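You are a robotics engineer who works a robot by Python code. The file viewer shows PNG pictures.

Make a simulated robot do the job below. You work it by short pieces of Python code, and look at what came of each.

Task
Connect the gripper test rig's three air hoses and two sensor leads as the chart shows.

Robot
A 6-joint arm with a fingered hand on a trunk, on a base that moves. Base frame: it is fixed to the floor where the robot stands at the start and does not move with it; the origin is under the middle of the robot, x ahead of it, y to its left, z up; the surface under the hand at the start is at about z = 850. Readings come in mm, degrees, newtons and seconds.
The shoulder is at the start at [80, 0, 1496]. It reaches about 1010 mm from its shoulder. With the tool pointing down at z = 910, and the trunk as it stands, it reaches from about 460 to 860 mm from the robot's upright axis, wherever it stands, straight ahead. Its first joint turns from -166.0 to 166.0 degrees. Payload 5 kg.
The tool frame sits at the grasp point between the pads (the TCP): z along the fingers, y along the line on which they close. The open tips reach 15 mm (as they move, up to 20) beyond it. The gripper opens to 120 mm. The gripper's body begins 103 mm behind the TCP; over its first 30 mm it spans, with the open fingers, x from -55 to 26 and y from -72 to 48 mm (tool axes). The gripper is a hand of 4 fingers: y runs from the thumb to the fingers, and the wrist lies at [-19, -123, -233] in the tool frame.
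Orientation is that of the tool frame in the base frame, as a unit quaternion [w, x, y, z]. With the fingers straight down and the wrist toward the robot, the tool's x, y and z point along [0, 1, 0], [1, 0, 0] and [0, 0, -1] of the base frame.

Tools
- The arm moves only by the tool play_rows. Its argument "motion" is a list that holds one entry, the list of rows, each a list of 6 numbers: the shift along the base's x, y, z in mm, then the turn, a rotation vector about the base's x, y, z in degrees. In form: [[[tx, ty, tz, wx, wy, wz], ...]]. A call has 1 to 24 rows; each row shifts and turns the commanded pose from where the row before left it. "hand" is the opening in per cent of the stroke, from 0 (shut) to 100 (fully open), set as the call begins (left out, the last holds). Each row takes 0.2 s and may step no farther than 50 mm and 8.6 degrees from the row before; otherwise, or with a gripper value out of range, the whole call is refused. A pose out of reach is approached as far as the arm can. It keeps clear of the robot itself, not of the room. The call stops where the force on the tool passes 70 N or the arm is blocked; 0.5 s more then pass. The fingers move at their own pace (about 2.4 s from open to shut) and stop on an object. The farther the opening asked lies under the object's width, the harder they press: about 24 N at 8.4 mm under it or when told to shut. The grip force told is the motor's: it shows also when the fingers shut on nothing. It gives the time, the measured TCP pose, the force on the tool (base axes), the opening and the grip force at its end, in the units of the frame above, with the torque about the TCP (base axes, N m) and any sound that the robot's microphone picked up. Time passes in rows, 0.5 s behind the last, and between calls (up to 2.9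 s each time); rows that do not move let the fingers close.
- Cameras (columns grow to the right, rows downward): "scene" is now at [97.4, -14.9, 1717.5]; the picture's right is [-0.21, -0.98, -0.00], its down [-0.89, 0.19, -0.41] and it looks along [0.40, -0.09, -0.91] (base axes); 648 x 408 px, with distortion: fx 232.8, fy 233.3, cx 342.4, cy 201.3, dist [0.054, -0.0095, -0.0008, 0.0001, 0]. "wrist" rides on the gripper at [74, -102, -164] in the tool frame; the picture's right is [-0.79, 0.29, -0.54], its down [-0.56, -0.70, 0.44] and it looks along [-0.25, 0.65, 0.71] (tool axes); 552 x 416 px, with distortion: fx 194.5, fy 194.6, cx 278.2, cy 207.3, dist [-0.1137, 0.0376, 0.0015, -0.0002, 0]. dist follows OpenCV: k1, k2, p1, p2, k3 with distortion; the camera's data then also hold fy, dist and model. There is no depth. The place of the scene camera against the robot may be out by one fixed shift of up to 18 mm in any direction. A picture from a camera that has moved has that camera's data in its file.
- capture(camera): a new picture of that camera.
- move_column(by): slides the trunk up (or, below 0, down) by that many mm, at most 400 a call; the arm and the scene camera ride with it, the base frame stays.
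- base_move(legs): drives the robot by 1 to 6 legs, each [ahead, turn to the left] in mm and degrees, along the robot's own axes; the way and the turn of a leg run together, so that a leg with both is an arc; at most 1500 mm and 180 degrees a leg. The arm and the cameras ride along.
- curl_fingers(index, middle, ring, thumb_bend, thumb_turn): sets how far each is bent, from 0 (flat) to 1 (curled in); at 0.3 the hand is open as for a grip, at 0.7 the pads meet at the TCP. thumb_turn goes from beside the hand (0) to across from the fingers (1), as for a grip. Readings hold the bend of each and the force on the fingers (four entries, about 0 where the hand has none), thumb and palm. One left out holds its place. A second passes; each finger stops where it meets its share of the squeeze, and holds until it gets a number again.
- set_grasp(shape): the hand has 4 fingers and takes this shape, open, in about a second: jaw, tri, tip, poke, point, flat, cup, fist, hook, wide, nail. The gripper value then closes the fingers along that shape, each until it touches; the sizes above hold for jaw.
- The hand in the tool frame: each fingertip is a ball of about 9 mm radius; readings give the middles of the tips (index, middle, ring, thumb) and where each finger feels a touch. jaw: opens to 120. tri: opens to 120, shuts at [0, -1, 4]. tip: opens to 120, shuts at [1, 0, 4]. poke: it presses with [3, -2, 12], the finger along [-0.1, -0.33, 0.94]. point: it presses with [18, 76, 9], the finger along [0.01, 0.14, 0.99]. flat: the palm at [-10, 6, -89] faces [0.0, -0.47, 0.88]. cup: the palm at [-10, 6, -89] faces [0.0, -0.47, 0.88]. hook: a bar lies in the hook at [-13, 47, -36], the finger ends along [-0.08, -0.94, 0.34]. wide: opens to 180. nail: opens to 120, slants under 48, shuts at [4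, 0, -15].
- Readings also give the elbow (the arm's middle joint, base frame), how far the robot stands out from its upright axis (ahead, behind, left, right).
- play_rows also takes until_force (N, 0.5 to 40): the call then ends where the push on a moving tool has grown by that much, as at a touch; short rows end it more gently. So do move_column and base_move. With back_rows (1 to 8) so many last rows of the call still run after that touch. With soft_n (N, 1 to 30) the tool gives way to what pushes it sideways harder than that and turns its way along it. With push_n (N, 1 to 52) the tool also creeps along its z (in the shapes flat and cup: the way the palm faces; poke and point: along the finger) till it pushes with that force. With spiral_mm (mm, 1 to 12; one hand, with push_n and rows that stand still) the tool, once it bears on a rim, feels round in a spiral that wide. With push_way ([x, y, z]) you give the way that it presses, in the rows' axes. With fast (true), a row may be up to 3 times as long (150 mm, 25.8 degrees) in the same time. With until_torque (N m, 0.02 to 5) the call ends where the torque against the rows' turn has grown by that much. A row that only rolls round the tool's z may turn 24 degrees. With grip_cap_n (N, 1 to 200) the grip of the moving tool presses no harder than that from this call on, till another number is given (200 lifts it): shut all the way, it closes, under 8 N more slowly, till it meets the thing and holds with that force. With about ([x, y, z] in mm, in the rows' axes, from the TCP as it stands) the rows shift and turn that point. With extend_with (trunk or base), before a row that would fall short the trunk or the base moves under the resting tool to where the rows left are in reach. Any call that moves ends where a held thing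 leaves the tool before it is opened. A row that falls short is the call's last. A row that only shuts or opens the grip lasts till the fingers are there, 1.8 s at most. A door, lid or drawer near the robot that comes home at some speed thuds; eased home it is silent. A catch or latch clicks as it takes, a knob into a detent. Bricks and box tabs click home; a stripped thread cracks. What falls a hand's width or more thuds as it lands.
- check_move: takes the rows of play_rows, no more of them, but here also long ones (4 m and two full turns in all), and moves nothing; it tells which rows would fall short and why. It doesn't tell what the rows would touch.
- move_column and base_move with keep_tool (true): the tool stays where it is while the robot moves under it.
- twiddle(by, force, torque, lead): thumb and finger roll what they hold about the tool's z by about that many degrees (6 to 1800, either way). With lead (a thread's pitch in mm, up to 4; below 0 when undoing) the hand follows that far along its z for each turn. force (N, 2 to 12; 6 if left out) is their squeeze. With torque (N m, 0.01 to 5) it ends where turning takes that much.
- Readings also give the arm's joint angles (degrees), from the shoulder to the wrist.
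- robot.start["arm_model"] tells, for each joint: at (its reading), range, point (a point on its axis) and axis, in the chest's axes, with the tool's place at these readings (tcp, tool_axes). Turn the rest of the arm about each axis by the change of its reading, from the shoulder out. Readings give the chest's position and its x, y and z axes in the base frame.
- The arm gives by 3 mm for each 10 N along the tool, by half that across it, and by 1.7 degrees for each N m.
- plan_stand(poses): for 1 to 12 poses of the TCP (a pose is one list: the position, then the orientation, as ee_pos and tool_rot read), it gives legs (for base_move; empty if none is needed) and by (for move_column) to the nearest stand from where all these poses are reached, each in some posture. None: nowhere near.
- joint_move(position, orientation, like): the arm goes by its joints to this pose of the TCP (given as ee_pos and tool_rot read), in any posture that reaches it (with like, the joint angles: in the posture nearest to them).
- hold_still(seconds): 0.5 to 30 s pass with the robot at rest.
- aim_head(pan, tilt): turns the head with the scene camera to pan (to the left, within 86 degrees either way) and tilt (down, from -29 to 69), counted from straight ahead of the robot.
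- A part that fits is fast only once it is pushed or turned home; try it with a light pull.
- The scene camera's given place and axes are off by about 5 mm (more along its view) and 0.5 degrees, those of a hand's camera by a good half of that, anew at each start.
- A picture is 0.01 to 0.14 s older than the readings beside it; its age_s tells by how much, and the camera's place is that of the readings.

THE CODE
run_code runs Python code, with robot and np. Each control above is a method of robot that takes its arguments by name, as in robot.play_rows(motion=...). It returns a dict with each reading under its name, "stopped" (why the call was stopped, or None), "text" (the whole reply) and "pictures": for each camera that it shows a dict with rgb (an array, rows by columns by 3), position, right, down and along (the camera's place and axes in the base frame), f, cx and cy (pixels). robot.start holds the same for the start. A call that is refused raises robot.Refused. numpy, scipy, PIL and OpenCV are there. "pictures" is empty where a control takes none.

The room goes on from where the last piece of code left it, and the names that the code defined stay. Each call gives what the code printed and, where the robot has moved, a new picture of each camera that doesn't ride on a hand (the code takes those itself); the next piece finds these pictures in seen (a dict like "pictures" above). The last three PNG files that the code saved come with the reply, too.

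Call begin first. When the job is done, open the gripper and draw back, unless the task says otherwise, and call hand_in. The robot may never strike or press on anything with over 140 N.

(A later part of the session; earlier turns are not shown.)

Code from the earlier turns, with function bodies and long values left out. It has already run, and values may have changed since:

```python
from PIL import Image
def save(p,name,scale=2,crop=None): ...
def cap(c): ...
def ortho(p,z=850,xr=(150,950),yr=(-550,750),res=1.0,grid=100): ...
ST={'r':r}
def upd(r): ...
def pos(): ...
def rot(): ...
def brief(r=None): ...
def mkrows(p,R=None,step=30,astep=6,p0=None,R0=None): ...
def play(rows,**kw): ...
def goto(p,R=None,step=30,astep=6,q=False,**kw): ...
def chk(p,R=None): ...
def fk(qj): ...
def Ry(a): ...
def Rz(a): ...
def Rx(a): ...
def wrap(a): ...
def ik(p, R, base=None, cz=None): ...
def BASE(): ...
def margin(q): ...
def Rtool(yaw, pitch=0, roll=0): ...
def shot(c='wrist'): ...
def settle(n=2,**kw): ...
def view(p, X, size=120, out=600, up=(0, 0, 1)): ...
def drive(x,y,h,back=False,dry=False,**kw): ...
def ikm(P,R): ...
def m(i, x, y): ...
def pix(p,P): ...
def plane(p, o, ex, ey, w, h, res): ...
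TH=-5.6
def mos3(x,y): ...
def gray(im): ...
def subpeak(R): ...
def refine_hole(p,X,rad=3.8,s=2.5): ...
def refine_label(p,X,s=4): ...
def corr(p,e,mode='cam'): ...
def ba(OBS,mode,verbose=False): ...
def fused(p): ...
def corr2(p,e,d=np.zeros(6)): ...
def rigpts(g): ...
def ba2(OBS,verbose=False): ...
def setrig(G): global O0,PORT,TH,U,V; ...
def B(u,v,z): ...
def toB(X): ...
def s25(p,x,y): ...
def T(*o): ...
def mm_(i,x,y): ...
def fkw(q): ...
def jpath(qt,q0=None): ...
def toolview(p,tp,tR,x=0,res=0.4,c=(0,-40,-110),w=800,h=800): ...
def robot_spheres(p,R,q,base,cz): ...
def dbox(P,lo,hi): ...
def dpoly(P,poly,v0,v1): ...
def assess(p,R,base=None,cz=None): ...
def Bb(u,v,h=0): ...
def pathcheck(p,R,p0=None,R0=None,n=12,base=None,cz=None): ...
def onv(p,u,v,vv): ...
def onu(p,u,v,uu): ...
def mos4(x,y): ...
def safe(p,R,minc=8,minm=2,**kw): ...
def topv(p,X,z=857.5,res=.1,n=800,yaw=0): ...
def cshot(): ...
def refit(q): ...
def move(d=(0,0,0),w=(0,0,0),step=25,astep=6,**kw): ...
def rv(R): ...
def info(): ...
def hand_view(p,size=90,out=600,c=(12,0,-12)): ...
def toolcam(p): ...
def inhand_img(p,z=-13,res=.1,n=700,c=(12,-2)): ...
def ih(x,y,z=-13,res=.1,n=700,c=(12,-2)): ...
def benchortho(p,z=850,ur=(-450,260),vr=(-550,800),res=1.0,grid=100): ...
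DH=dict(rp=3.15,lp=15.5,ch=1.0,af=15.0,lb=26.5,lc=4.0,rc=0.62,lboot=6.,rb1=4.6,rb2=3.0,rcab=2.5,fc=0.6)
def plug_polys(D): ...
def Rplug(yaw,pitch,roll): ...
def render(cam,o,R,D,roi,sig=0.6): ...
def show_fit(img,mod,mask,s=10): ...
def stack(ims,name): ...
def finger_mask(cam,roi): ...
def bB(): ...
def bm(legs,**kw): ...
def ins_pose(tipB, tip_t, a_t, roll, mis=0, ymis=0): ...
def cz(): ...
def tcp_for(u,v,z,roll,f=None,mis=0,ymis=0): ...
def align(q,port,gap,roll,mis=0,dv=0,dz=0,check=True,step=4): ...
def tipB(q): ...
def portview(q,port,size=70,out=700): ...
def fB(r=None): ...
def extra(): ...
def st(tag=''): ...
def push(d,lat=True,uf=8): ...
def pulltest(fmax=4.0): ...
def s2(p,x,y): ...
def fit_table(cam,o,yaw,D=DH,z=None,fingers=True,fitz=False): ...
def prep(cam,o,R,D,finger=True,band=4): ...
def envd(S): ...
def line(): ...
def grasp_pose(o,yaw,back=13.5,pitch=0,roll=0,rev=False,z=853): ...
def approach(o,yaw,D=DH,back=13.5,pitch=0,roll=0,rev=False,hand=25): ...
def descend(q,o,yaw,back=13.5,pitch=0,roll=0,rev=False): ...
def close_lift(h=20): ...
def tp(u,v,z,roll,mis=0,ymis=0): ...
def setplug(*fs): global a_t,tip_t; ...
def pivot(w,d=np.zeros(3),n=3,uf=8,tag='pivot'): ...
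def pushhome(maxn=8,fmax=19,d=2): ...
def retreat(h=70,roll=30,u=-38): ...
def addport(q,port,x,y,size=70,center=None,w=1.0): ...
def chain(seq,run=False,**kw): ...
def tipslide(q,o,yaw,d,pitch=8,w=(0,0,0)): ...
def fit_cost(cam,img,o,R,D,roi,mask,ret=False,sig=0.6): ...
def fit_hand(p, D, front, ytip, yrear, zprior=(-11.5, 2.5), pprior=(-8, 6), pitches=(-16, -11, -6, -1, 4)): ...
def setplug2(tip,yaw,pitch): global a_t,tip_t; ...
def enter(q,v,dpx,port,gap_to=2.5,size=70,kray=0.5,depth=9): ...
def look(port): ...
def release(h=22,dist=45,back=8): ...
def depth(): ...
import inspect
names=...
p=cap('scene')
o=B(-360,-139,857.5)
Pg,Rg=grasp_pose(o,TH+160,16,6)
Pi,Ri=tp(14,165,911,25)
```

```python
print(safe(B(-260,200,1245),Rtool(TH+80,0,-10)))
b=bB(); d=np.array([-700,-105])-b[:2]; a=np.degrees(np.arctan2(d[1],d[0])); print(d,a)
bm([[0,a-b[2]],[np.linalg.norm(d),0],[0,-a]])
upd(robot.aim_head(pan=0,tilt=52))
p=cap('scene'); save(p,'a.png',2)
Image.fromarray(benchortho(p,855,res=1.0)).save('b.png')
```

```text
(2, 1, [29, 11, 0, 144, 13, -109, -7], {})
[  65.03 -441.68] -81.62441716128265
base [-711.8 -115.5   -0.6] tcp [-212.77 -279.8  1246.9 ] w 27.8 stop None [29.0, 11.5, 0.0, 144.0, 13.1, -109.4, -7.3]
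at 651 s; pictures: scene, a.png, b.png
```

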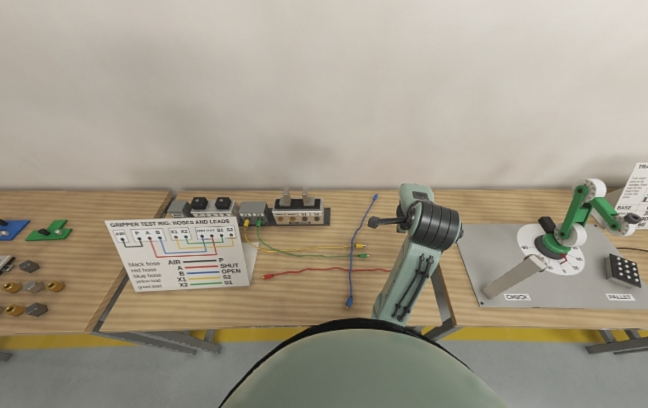

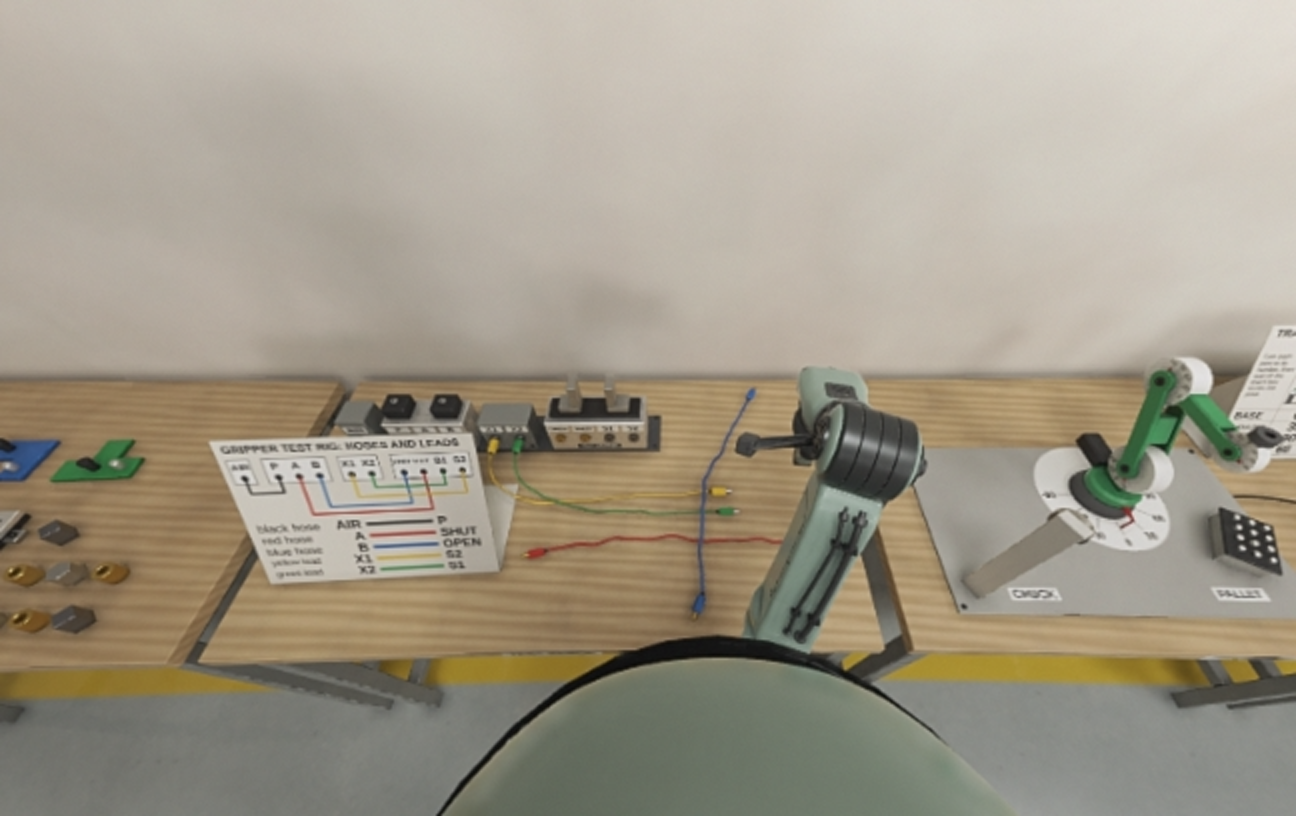

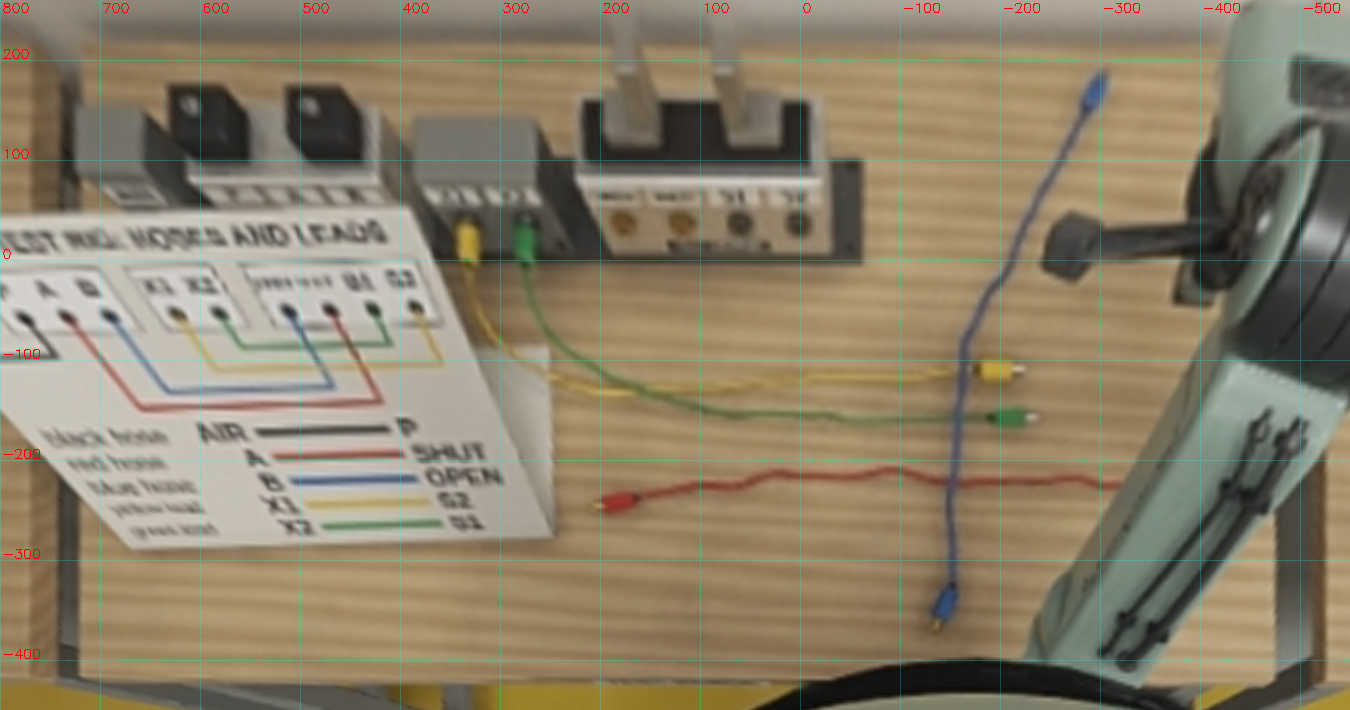

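```python
o=B(-359,-140,857.5); yaw=TH+158
Pg,Rg=grasp_pose(o,yaw,16,6)
seq=[(B(-280,-220,1060),Rtool(TH+100,0,-5)),(Pg+[0,0,110],Rtool(TH+130,4,0)),(Pg+[0,0,55],Rg)]
chain(seq+[(Pg,Rg)])
```

```text
(3, 2, [34, -13, 0, 133, 28, -87, -38], {})
(14, 2, [31, -17, 0, 121, 36, -93, -65], {})
(11, 2, [29, -8, 0, 103, 37, -104, -89], {})
(11, 0, [29, -7, 0, 93, 36, -96, -95], {'table': (10.0, 6)})
at 651 s; pictures: none, as the robot has not moved
```

```python
for P_,R_ in seq: safe(P_,R_)
settle(); q=cshot(); save(q,'a.png',2)
im,fm=topv(q,o,yaw=yaw); Image.fromarray(im).save('b.png'); brief()
```

```text
t 656.6 pos [252.2, -45.4, 904.8] q [-0.049, 0.245, 0.968, 0.015] F [0.4, -0.1, -0.5] T [0.02, -0.04, 0.02] w 27.8 gf 0.1 ff [0.0, 0.0, 0.1, 0.0, 0.1, 0.0] stop None
    ['mean force: [-0.27, 0.12, 0.49]', "joints allow a turn about the tool's z of: [30.0, -20.0]"]
at 657 s; pictures: scene, a.png, b.png
```

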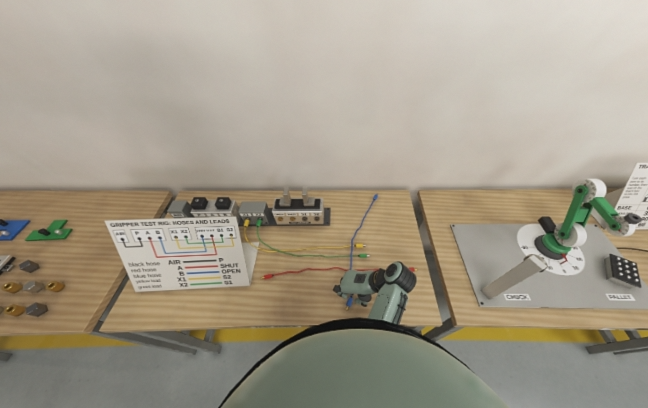

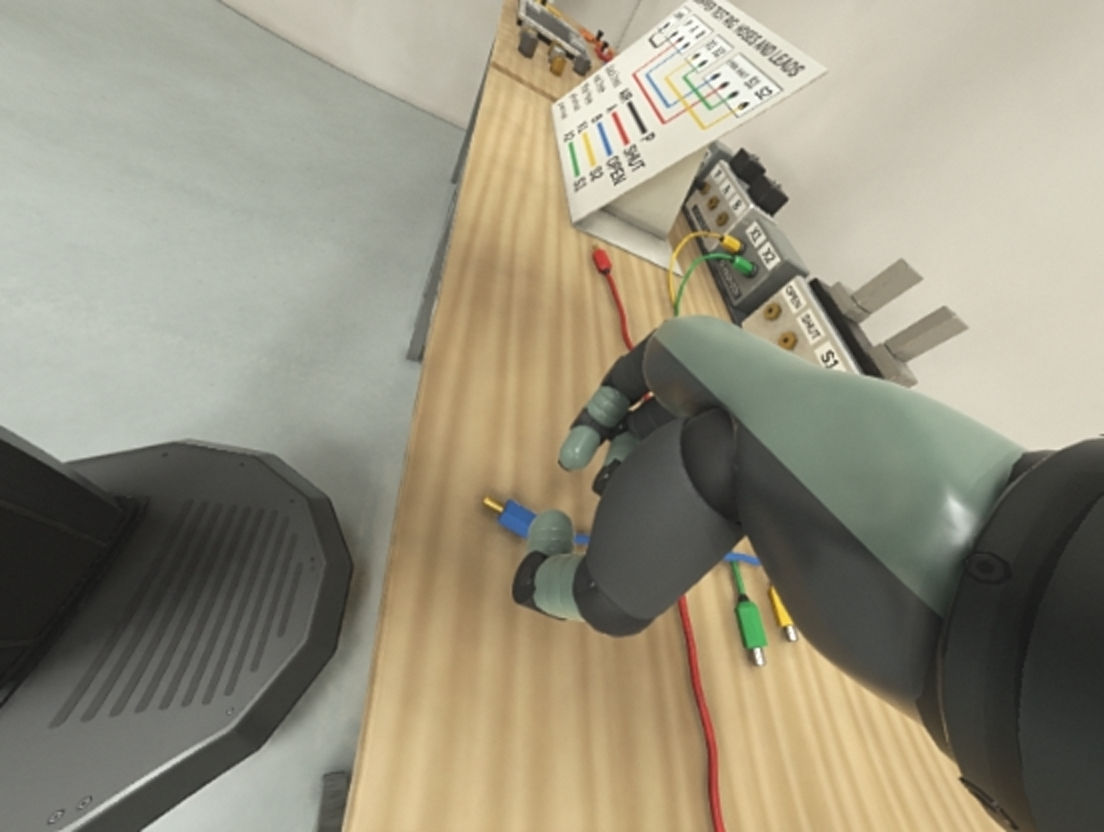

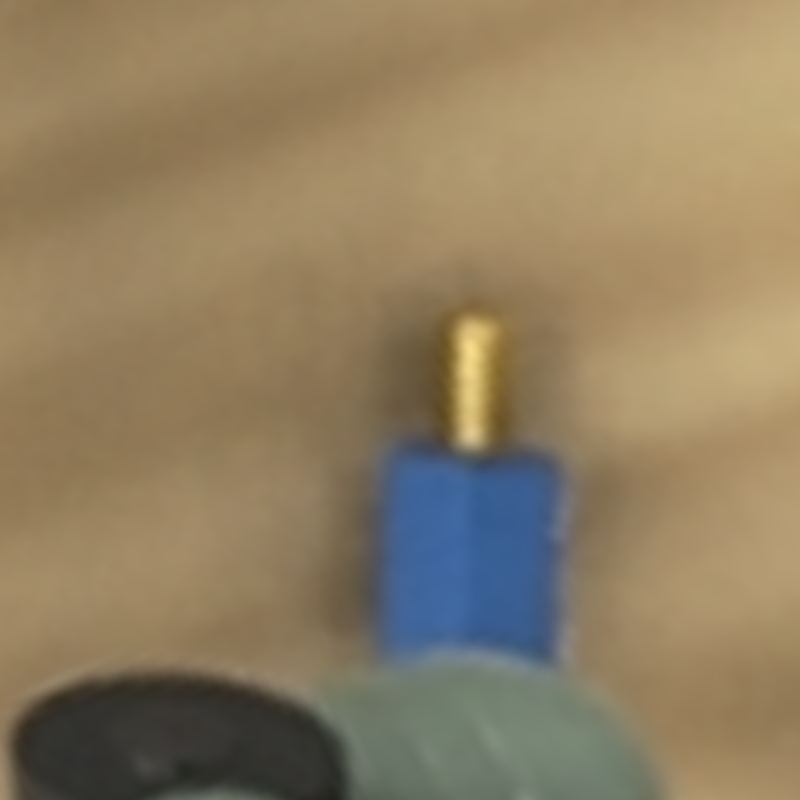

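```python
o=fm(473,450); f=fit_table(q,o,yaw-1,DH); print(toB(f['o']),f['yaw']-TH,f['cost'])
q,f2_=approach(f['o'],f['yaw'],DH,16,6,hand=24)
stack([f['im'],f2_['im']],'a.png'); o,yaw=f2_['o'],f2_['yaw']; print(toB(o),yaw-TH)
```

```text
[-351.93 -134.73  857.5 ] 156.4890285547171 461.2248074653853
final (17, 2, [27, -7, 0, 92, 36, -94, -93], {'table': (3.0, 6)})
(11, 0, [27, -6, 0, 95, 37, -97, -90], {'table': (31.0, 6)})
refit [ 0.63 -0.22  0.  ] 0.17515673546864718 382.72550693850417
[-351.28 -134.87  857.5 ] 156.66418529018574
at 658 s; pictures: scene, a.png
```

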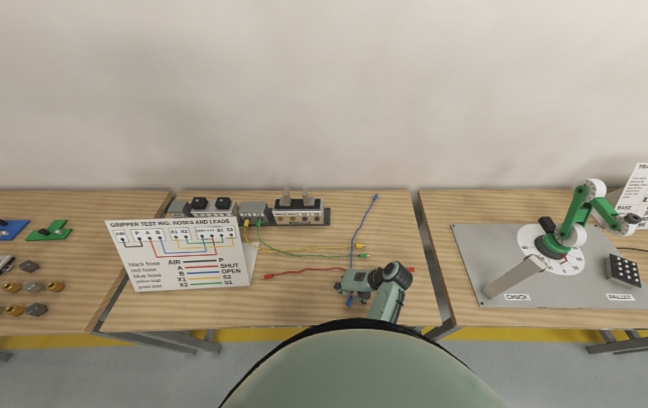

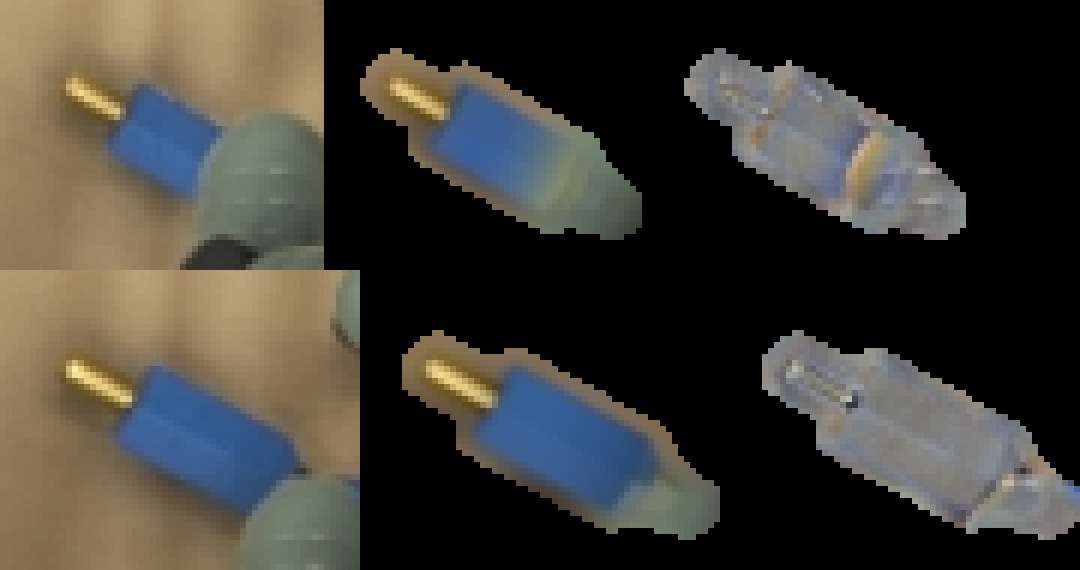

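```python
q0=descend(q,o,yaw,16,6)
qa,qb=close_lift(16)
Image.fromarray(np.hstack([inhand_img(q0),inhand_img(qb)])).save('a.png'); save(qb,'b.png',2)
```

```text
z 853.3 F [-0.09 -0.11  0.3 ] w 28.4 gf 0.1 ff 0.1 0.0 tips [4.4, 23.9, -14.9] [2.3, -24.2, -15.9] tch [] []
   z 843.7 F [-0.34  0.36  0.1 ] w 28.7 gf 0.1 ff 0.5 0.1 tips [4.4, 23.9, -14.9] [2.2, -23.7, -16.8] tch [[8.1, 19.2, -5.2]] ['stopped in row 11: the force on the tool']
   z 842.7 F [0.05 0.36 3.04] w 12.7 gf 7.0 ff 8.9 6.8 tips [5.7, 14.3, -14.7] [3.0, -17.6, -17.8] tch [[3.9, 8.8, -12.3], [2.1, -9.9, -13.7]] []
   z 842.6 F [-0.41  0.04  3.81] w 12.7 gf 23.5 ff 20.2 19.9 tips [5.2, 13.0, -16.0] [3.3, -15.8, -17.5] tch [[4.6, 8.5, -15.2], [3.1, -10.2, -15.2]] []
   z 858.3 F [ 0.07  0.08 -0.34] w 11.2 gf 24.4 ff 19.6 17.7 tips [5.2, 13.0, -16.0] [2.5, -17.1, -16.7] tch [[4.7, 7.2, -14.4], [3.4, -10.5, -14.6]] []
at 669 s; pictures: scene, a.png, b.png
```

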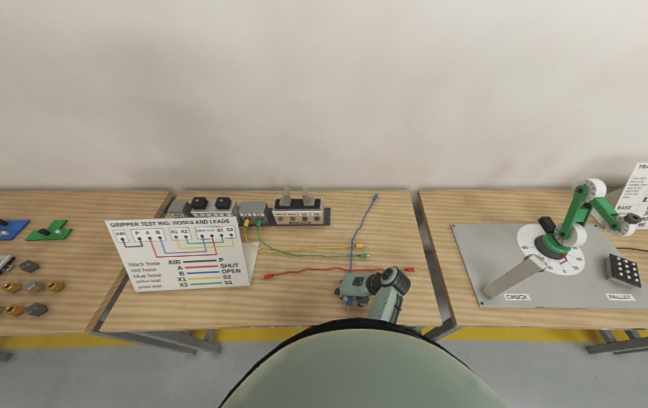

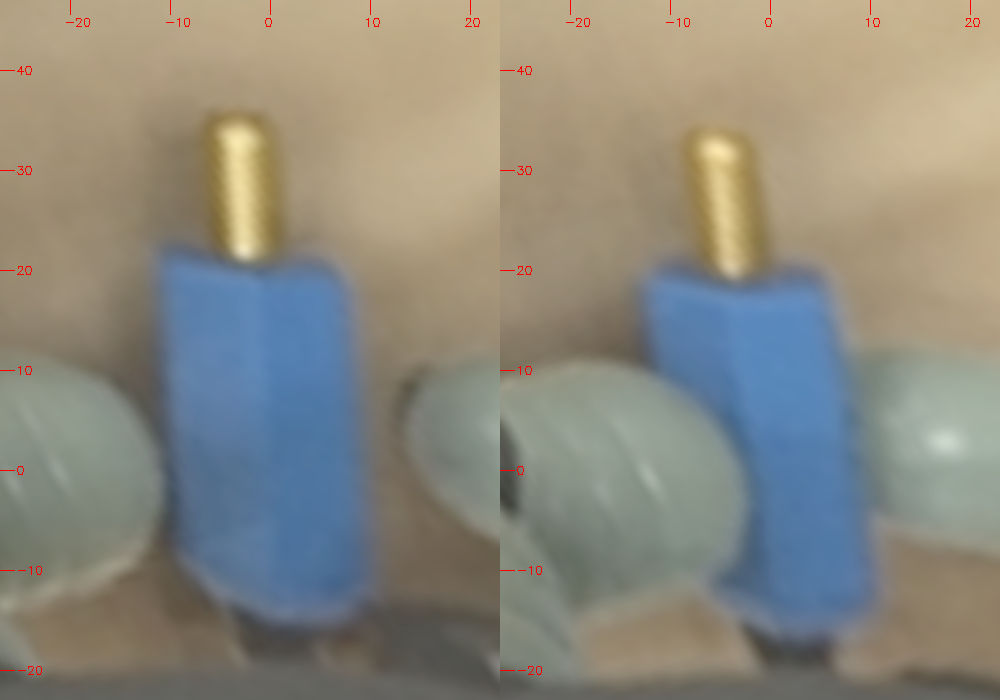

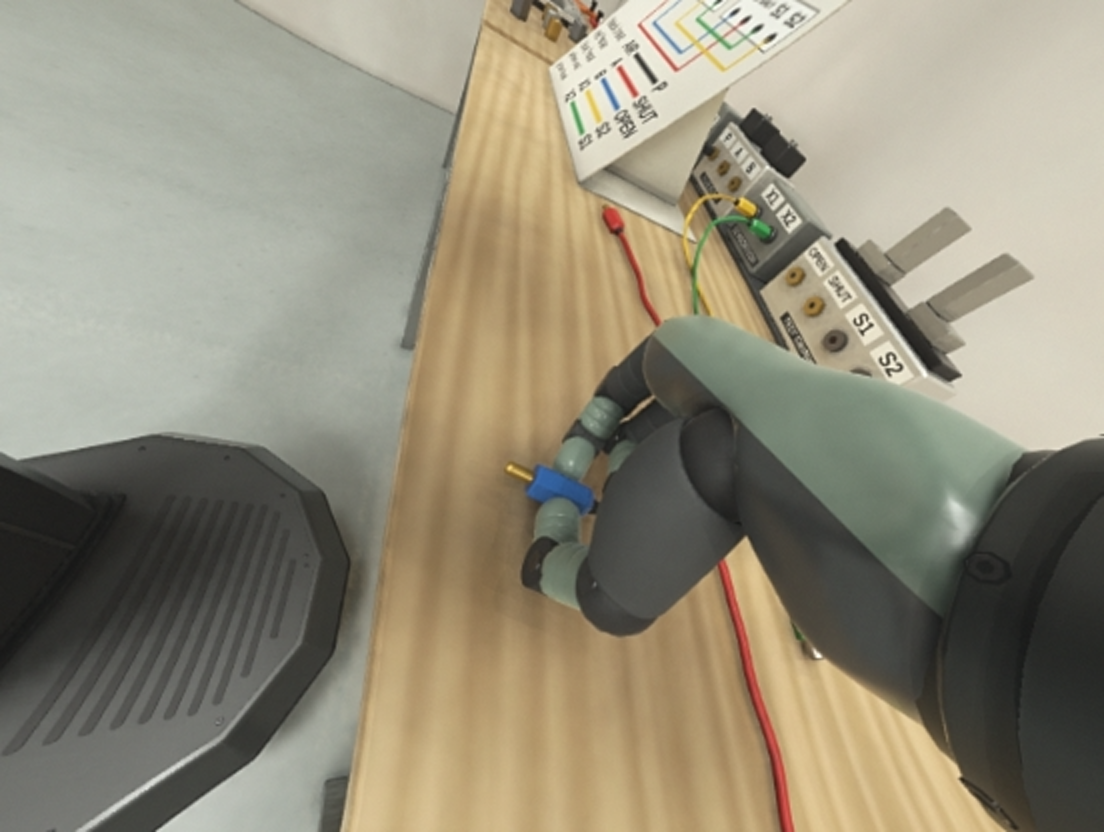

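```python
f1=fit_hand(qb,DH,19.5,-5.5,0.5,zprior=(-13,2.5)); setplug(f1); Image.fromarray(f1['im']).save('a.png')
seq=[(B(-340,-125,920),Rtool(TH+150,4,0)),(B(-335,-80,960),Rtool(TH+125,4,0))]
chain(seq)
for P_,R_ in seq: safe(P_,R_,step=15,astep=4,until_force=6)
line()
bm([[-125,0]],until_force=8); line()
p=cap('scene'); Image.fromarray(benchortho(p,855,ur=(-520,260),res=1.0)).save('b.png')
```

```text
tip [32.58 -2.54 -8.92] pinch [  4.21  -1.4  -13.46] yaw -2.3 pitch-up -9.1 roll -3 cost 334 prof [58, 12, 13, 82, 150] ymid -2.1
tip_t [32.58 -2.54 -8.92] a [ 0.99 -0.04  0.16]
(18, 1, [26, -12, 0, 109, 37, -97, -81], {'table': (16.0, 6)})
(18, 3, [16, -22, 0, 123, 31, -80, -49], {})
t 673.3 pos [261.9, -6.1, 935.9] q [-0.03, 0.403, 0.915, 0.014] F [-0.1, -1.0, 0.1] T [0.03, -0.01, 0.0] w 11.1 gf 23.5 ff [19.2, 0.0, 0.0, 0.1, 17.3, 0.0] stop None
    ['touch: [[3.8, 8.5, -14.3], -, -, [2.5, -9.7, -13.2]]', "out of reach, approached as far as the arm can: row 4 (row 4: the arm would meet the robot's body; short by 8.0 mm and 3.0 degrees)", "joints allow a turn about the tool's z of: [0.0, -40.0]"]
Traceback (most recent call last):
  File "code117", line 4, in <module>
    for P_,R_ in seq: safe(P_,R_,step=15,astep=4,until_force=6)
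                      ~~~~^^^^^^^^^^^^^^^^^^^^^^^^^^^^^^^^^^^^^
  File "code29", line 7, in safe
    if r['stopped'] or 'out of reach' in r['text']: brief(); raise RuntimeError('stop')
                                                             ^^^^^^^^^^^^^^^^^^^^^^^^^^
RuntimeError: stop
at 673 s; pictures: scene, a.png
```

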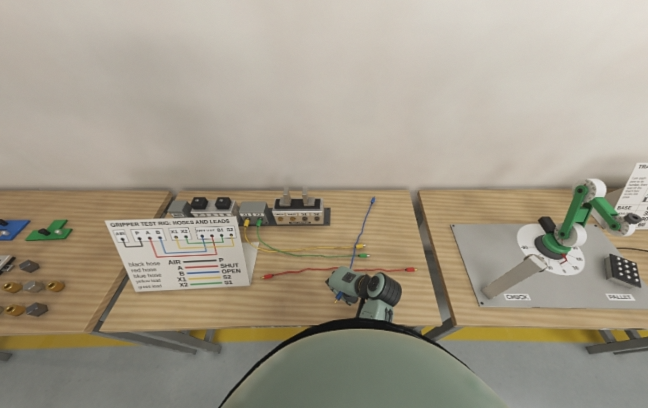

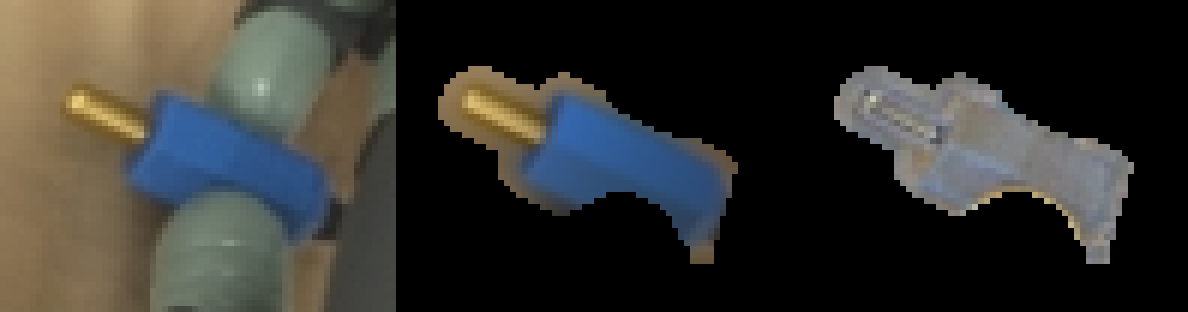

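```python
print(toB(pos()),ST['r']['joint angles'])
bm([[-135,0]],until_force=8); line()
p=cap('scene'); Image.fromarray(benchortho(p,855,ur=(-520,260),res=1.0)).save('b.png')
```

```text
[-336.91 -104.83  935.9 ] [22.7, -16.6, 0.0, 115.8, 36.2, -89.8, -68.2]
base [-848.36 -114.34   -0.58] tcp [-472.91 -104.1   935.5 ] w 11.1 stop None [22.6, -16.3, 0.0, 115.7, 36.1, -90.2, -67.8]
   z 935.5 F [ 0.49 -0.75 -0.2 ] w 11.1 gf 24.5 ff 19.4 17.6 tips [5.2, 13.0, -16.0] [3.6, -15.7, -18.0] tch [[4.8, 8.5, -14.7], [3.1, -9.4, -13.7]] []
at 677 s; pictures: scene, b.png
```

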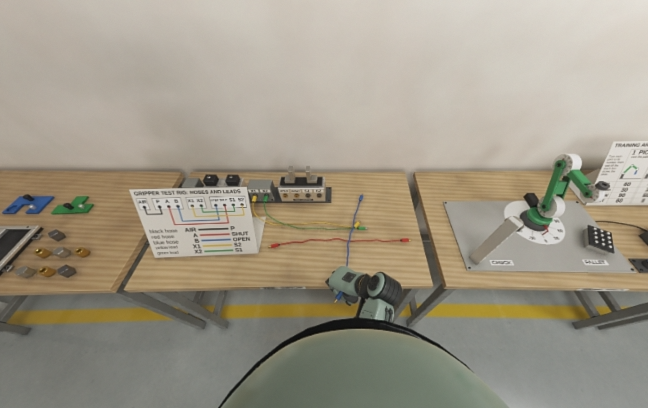

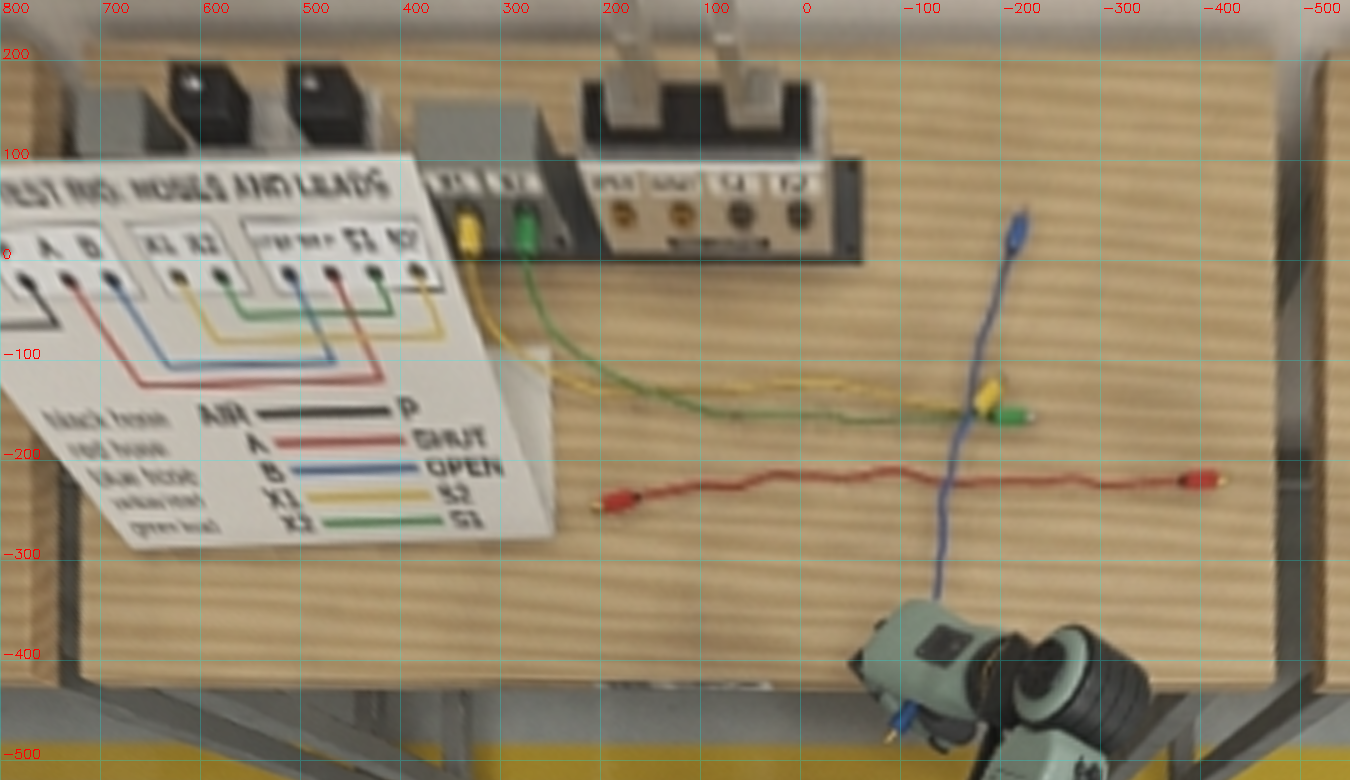

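```python
seq=[(B(-420,-80,1000),Rtool(TH+120,4,0)),(B(-320,0,1040),Rtool(TH+80,4,5)),(B(-230,70,1040),Rtool(TH+40,4,15))]
chain(seq)
for P_,R_ in seq: safe(P_,R_,step=15,astep=4,until_force=6)
line()
p=cap('scene'); Image.fromarray(benchortho(p,855,ur=(-520,260),res=1.0)).save('b.png')
```

```text
(21, 2, [12, -15, 0, 125, 27, -84, -37], {})
(21, 5, [-16, 0, 0, 120, -10, -89, 24], {})
(11, 3, [-24, 22, 0, 92, -20, -103, 68], {})
   z 1040.4 F [ 0.78 -0.61  0.6 ] w 10.8 gf 24.0 ff 18.6 17.2 tips [5.2, 13.0, -16.0] [3.6, -15.7, -18.0] tch [[5.2, 8.0, -14.4], [3.0, -10.8, -14.3]] []
at 691 s; pictures: scene, b.png
```

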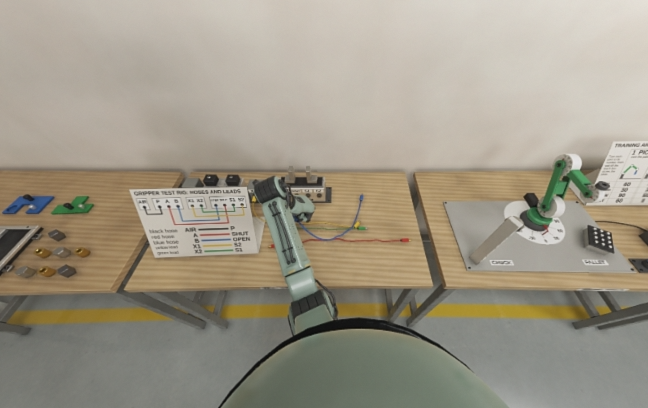

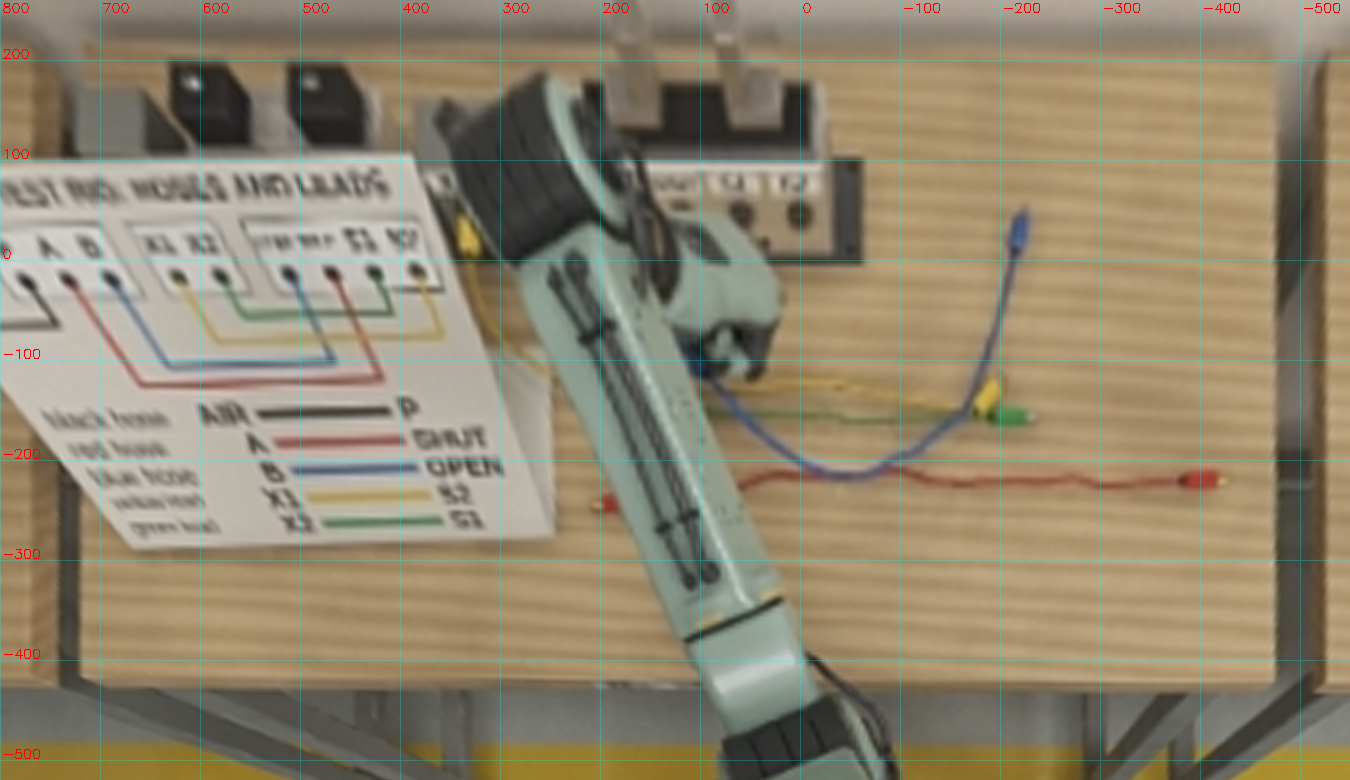

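```python
print(safe(B(-200,90,1020),Rtool(TH+25,4,20),step=15,astep=4,until_force=6))
bm([[190,0]],keep_tool=True); print(cz())
seq=[(B(-110,140,980),Rtool(TH+8,6,25)),tp(-25,165,915,25),tp(14,165,911,25)]
chain(seq)
```

```text
(11, 1, [-24, 29, 0, 79, -17, -102, 84], {})
base [-681.37 -115.77   -0.59] tcp [-198.68   90.03 1018.9 ] w 10.7 stop None [-32.9, 8.7, 0.0, 108.8, -19.2, -114.5, 89.2]
1552.0
(0, 2, [-31, 20, 0, 86, -14, -105, 110], {})
(10, 3, [-32, 31, 0, 55, -14, -87, 129], {'chart': (32.0, 22), 'rig': (48.0, 23), 'table': (50.0, 7)})
(27, 1, [-30, 39, 0, 39, -14, -80, 129], {'chart': (32.0, 22), 'rig': (13.0, 1), 'table': (46.0, 7)})
at 697 s; pictures: scene
```

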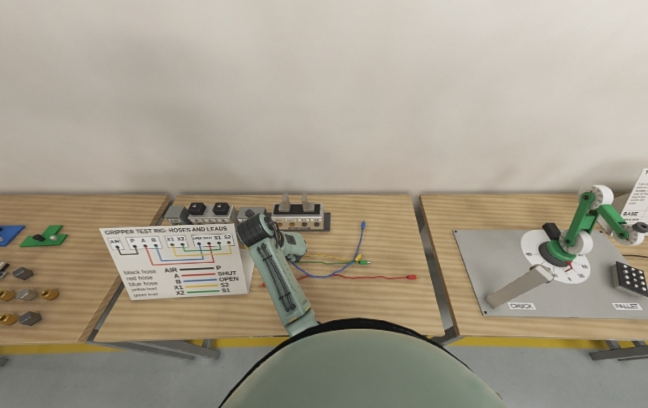

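```python
safe(*seq[0],step=12,astep=4,until_force=6,minm=0)
safe(*tp(-25,165,913,25),step=10,astep=3,until_force=5)
upd(robot.move_column(by=-25,keep_tool=True)); settle(); st(); print(ST['r']['joint angles'],cz())
q=cshot(); f2=fit_hand(q,DH,19.5,-5.5,0.5,zprior=(-13,2.5)); Image.fromarray(f2['im']).save('c.png'); save(q,'b.png',2)
qe,ve=look('OPEN')
```

```text
tip [-23.89 164.45 914.72] F [ 0.53 -0.31  0.36] w 10.7 ff 18.0 16.8 tch [[4.8, 7.9, -14.3], [2.7, -9.0, -14.3]] []
[-32.1, 30.6, 0.0, 59.5, -13.8, -91.4, 127.9] 1528.3
tip [33.34 -3.86 -9.97] pinch [  4.18  -1.82 -13.4 ] yaw -4.0 pitch-up -6.7 roll -5 cost 334 prof [50, 9, 2, 38, 86] ymid -1.3
[-23.64 164.2  914.55]
at 708 s; pictures: scene, c.png, b.png, a.png
```

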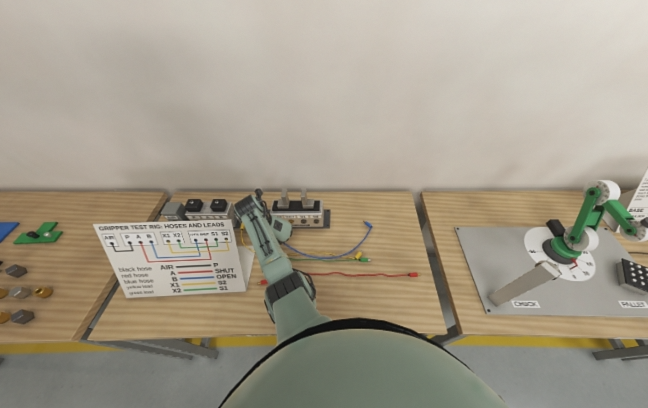

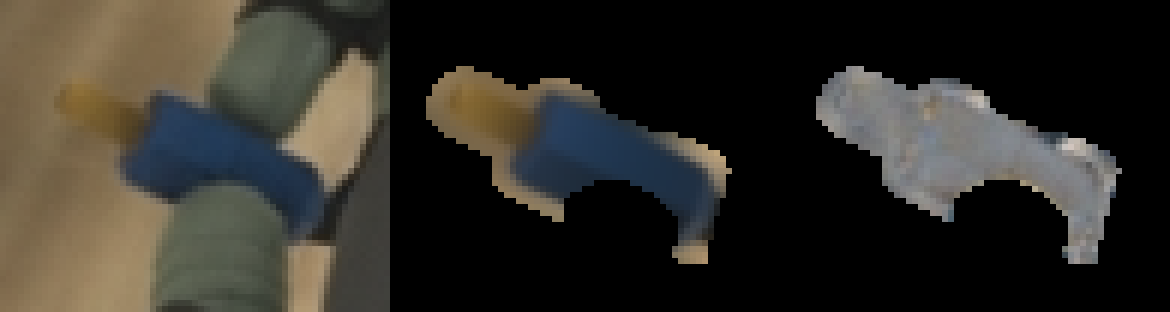

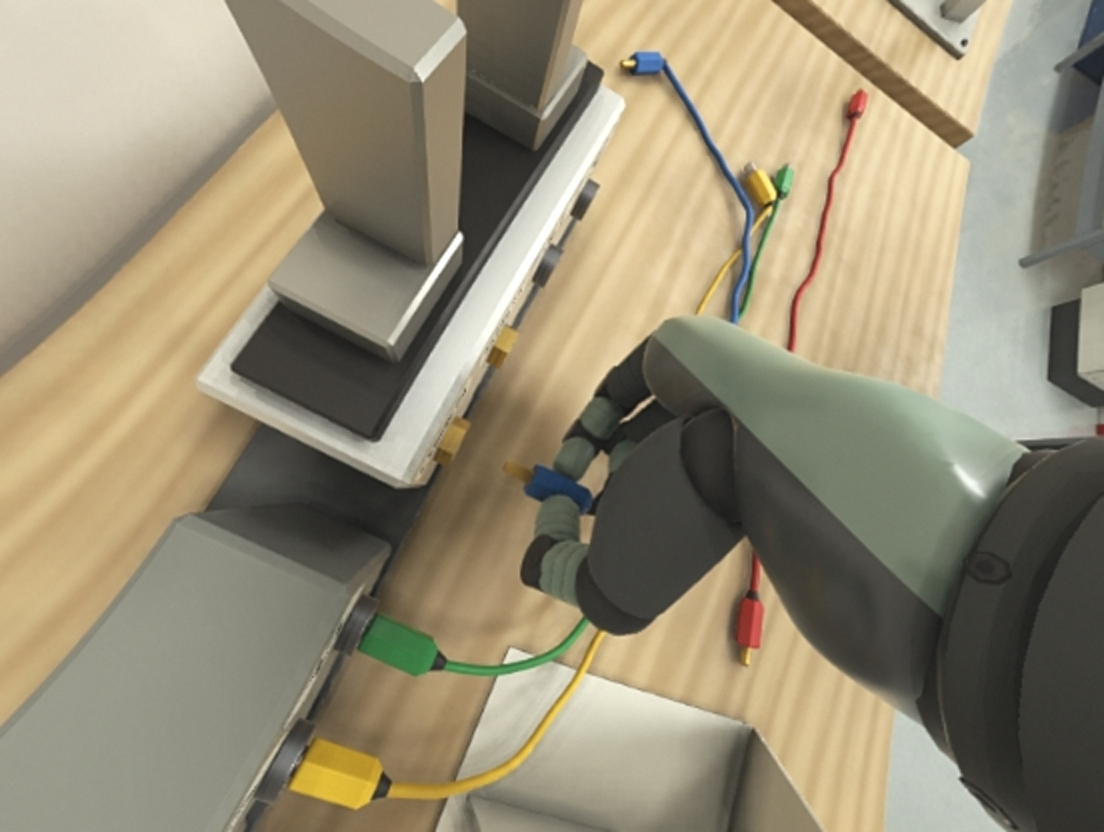

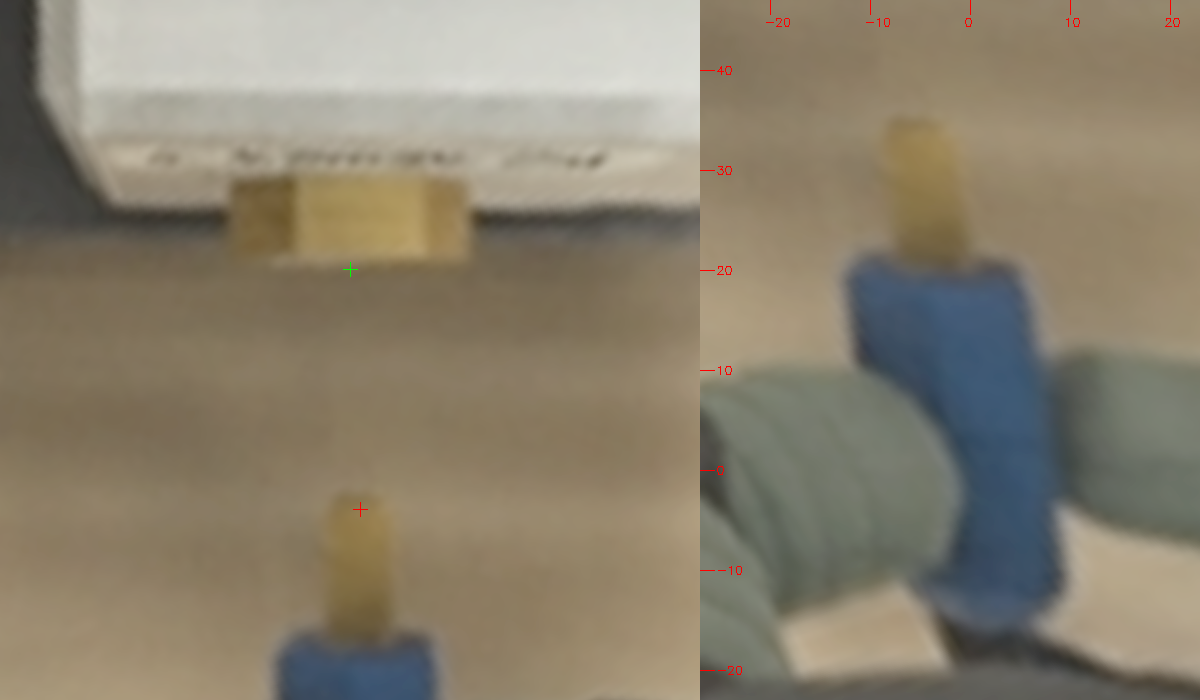

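```python
setplug(f1,f2,f2)
align(cshot(),'OPEN',9,25,0); qe,ve=look('OPEN')
```

```text
tip_t [33.09 -3.42 -9.62] a [ 0.99 -0.06  0.13]
(23, 2, [-31, 35, 0, 52, -13, -89, 127], {'chart': (32.0, 22), 'rig': (35.0, 1), 'table': (47.0, 7)})
[ -9.84 163.69 910.73]
at 710 s; pictures: scene, a.png
```

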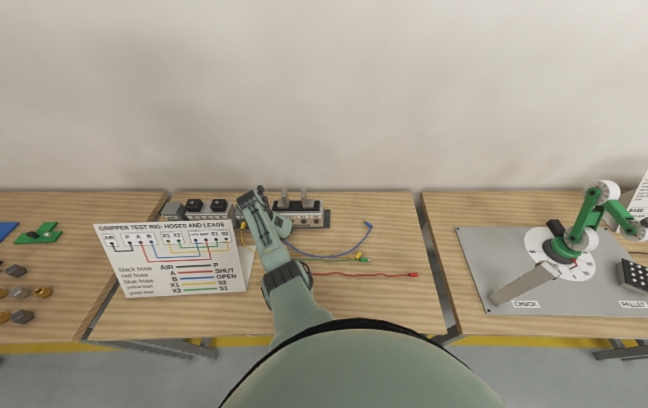

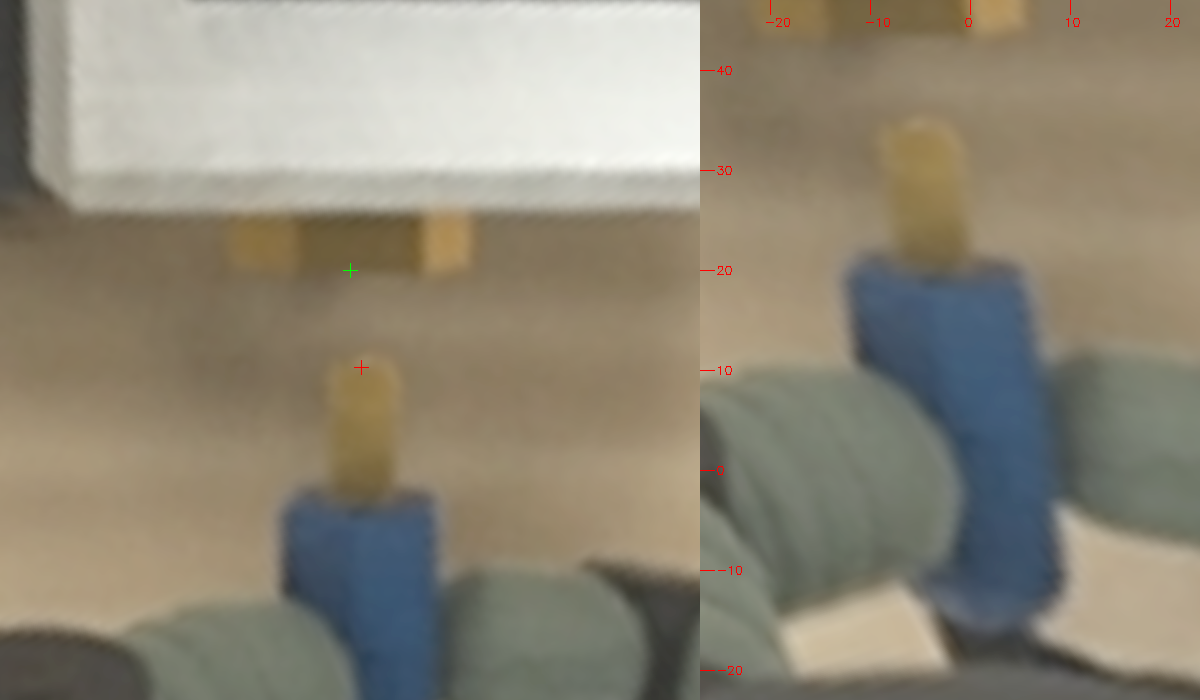

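```python
enter(qe,ve,-14,'OPEN'); qe,ve=look('OPEN')
```

```text
corr [np.float64(7.3), np.float64(1.4), np.float64(0.2)] ray err -0.6
 tip [ -3.5  166.23 910.46] F [-0.5  -0.06 -0.8 ] w 10.7 ff 17.9 17.1 tch [[4.7, 7.5, -14.0], [4.2, -8.6, -14.0]] []
 tip [  0.9  166.44 910.76] F [-0.72  1.02  0.2 ] w 8.1 ff 20.0 20.6 tch [[5.7, 7.4, -10.0], [7.9, -7.9, -10.2]] ["stopped in row 10: the force on the tool changed by as much as was asked; the commanded pose now lies on the row's line, as far along as the tool got"]
rest tip [  0.7  166.14 910.8 ] F [-1.51  0.05  0.1 ] w 7.5 ff 20.8 21.0 tch [[6.6, 7.0, -9.6], [9.2, -9.0, -9.9]] []
[  1.6  165.77 910.94]
at 715 s; pictures: scene, a.png
```

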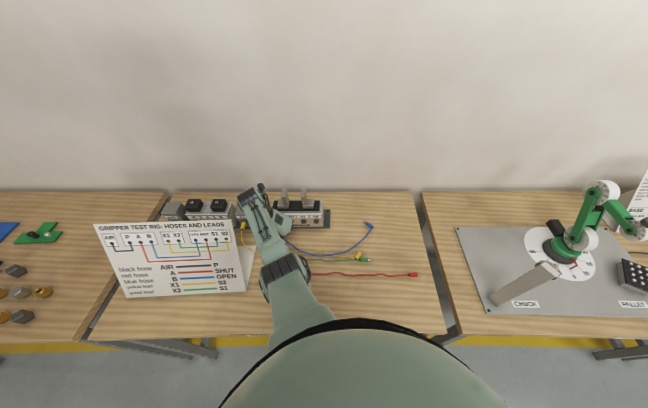

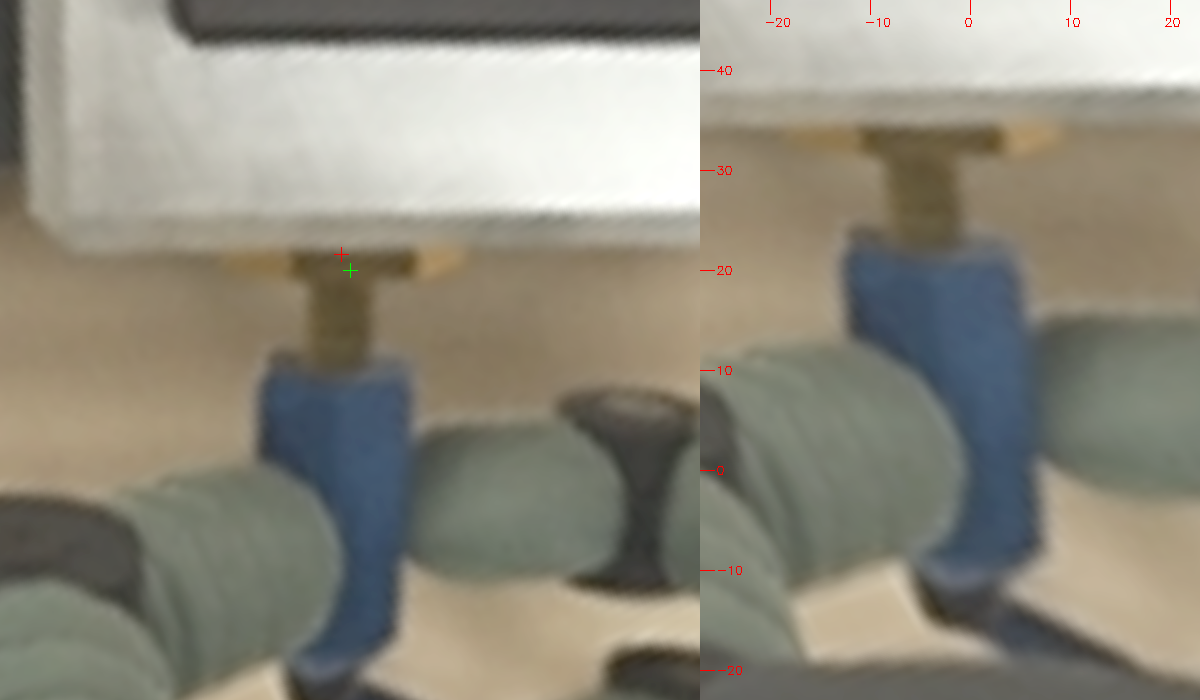

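```python
for i in range(3):
    push(2)
    if fB()[0]<-8: break
qe,ve=look('OPEN'); print(ST['r']['fingertips'])
```

```text
push 2.0 tip [  2.2  166.43 910.04] F [-6.16 -0.3  -0.56] w 7.4 ff 21.4 20.9 tch [[6.5, 7.8, -9.9], [7.7, -8.3, -9.9]] []
push 2.0 tip [  0.9  166.38 910.54] F [-8.56 -0.18 -0.34] w 7.5 ff 21.3 21.2 tch [[6.6, 7.3, -10.3], [7.2, -7.3, -9.3]] []
[  1.84 165.71 910.41]
[[7.4, 12.9, -15.4], [-11.0, -2.9, -70.0], [-33.3, -4.9, -77.4], [4.3, -14.8, -16.9]]
at 718 s; pictures: scene, a.png
```

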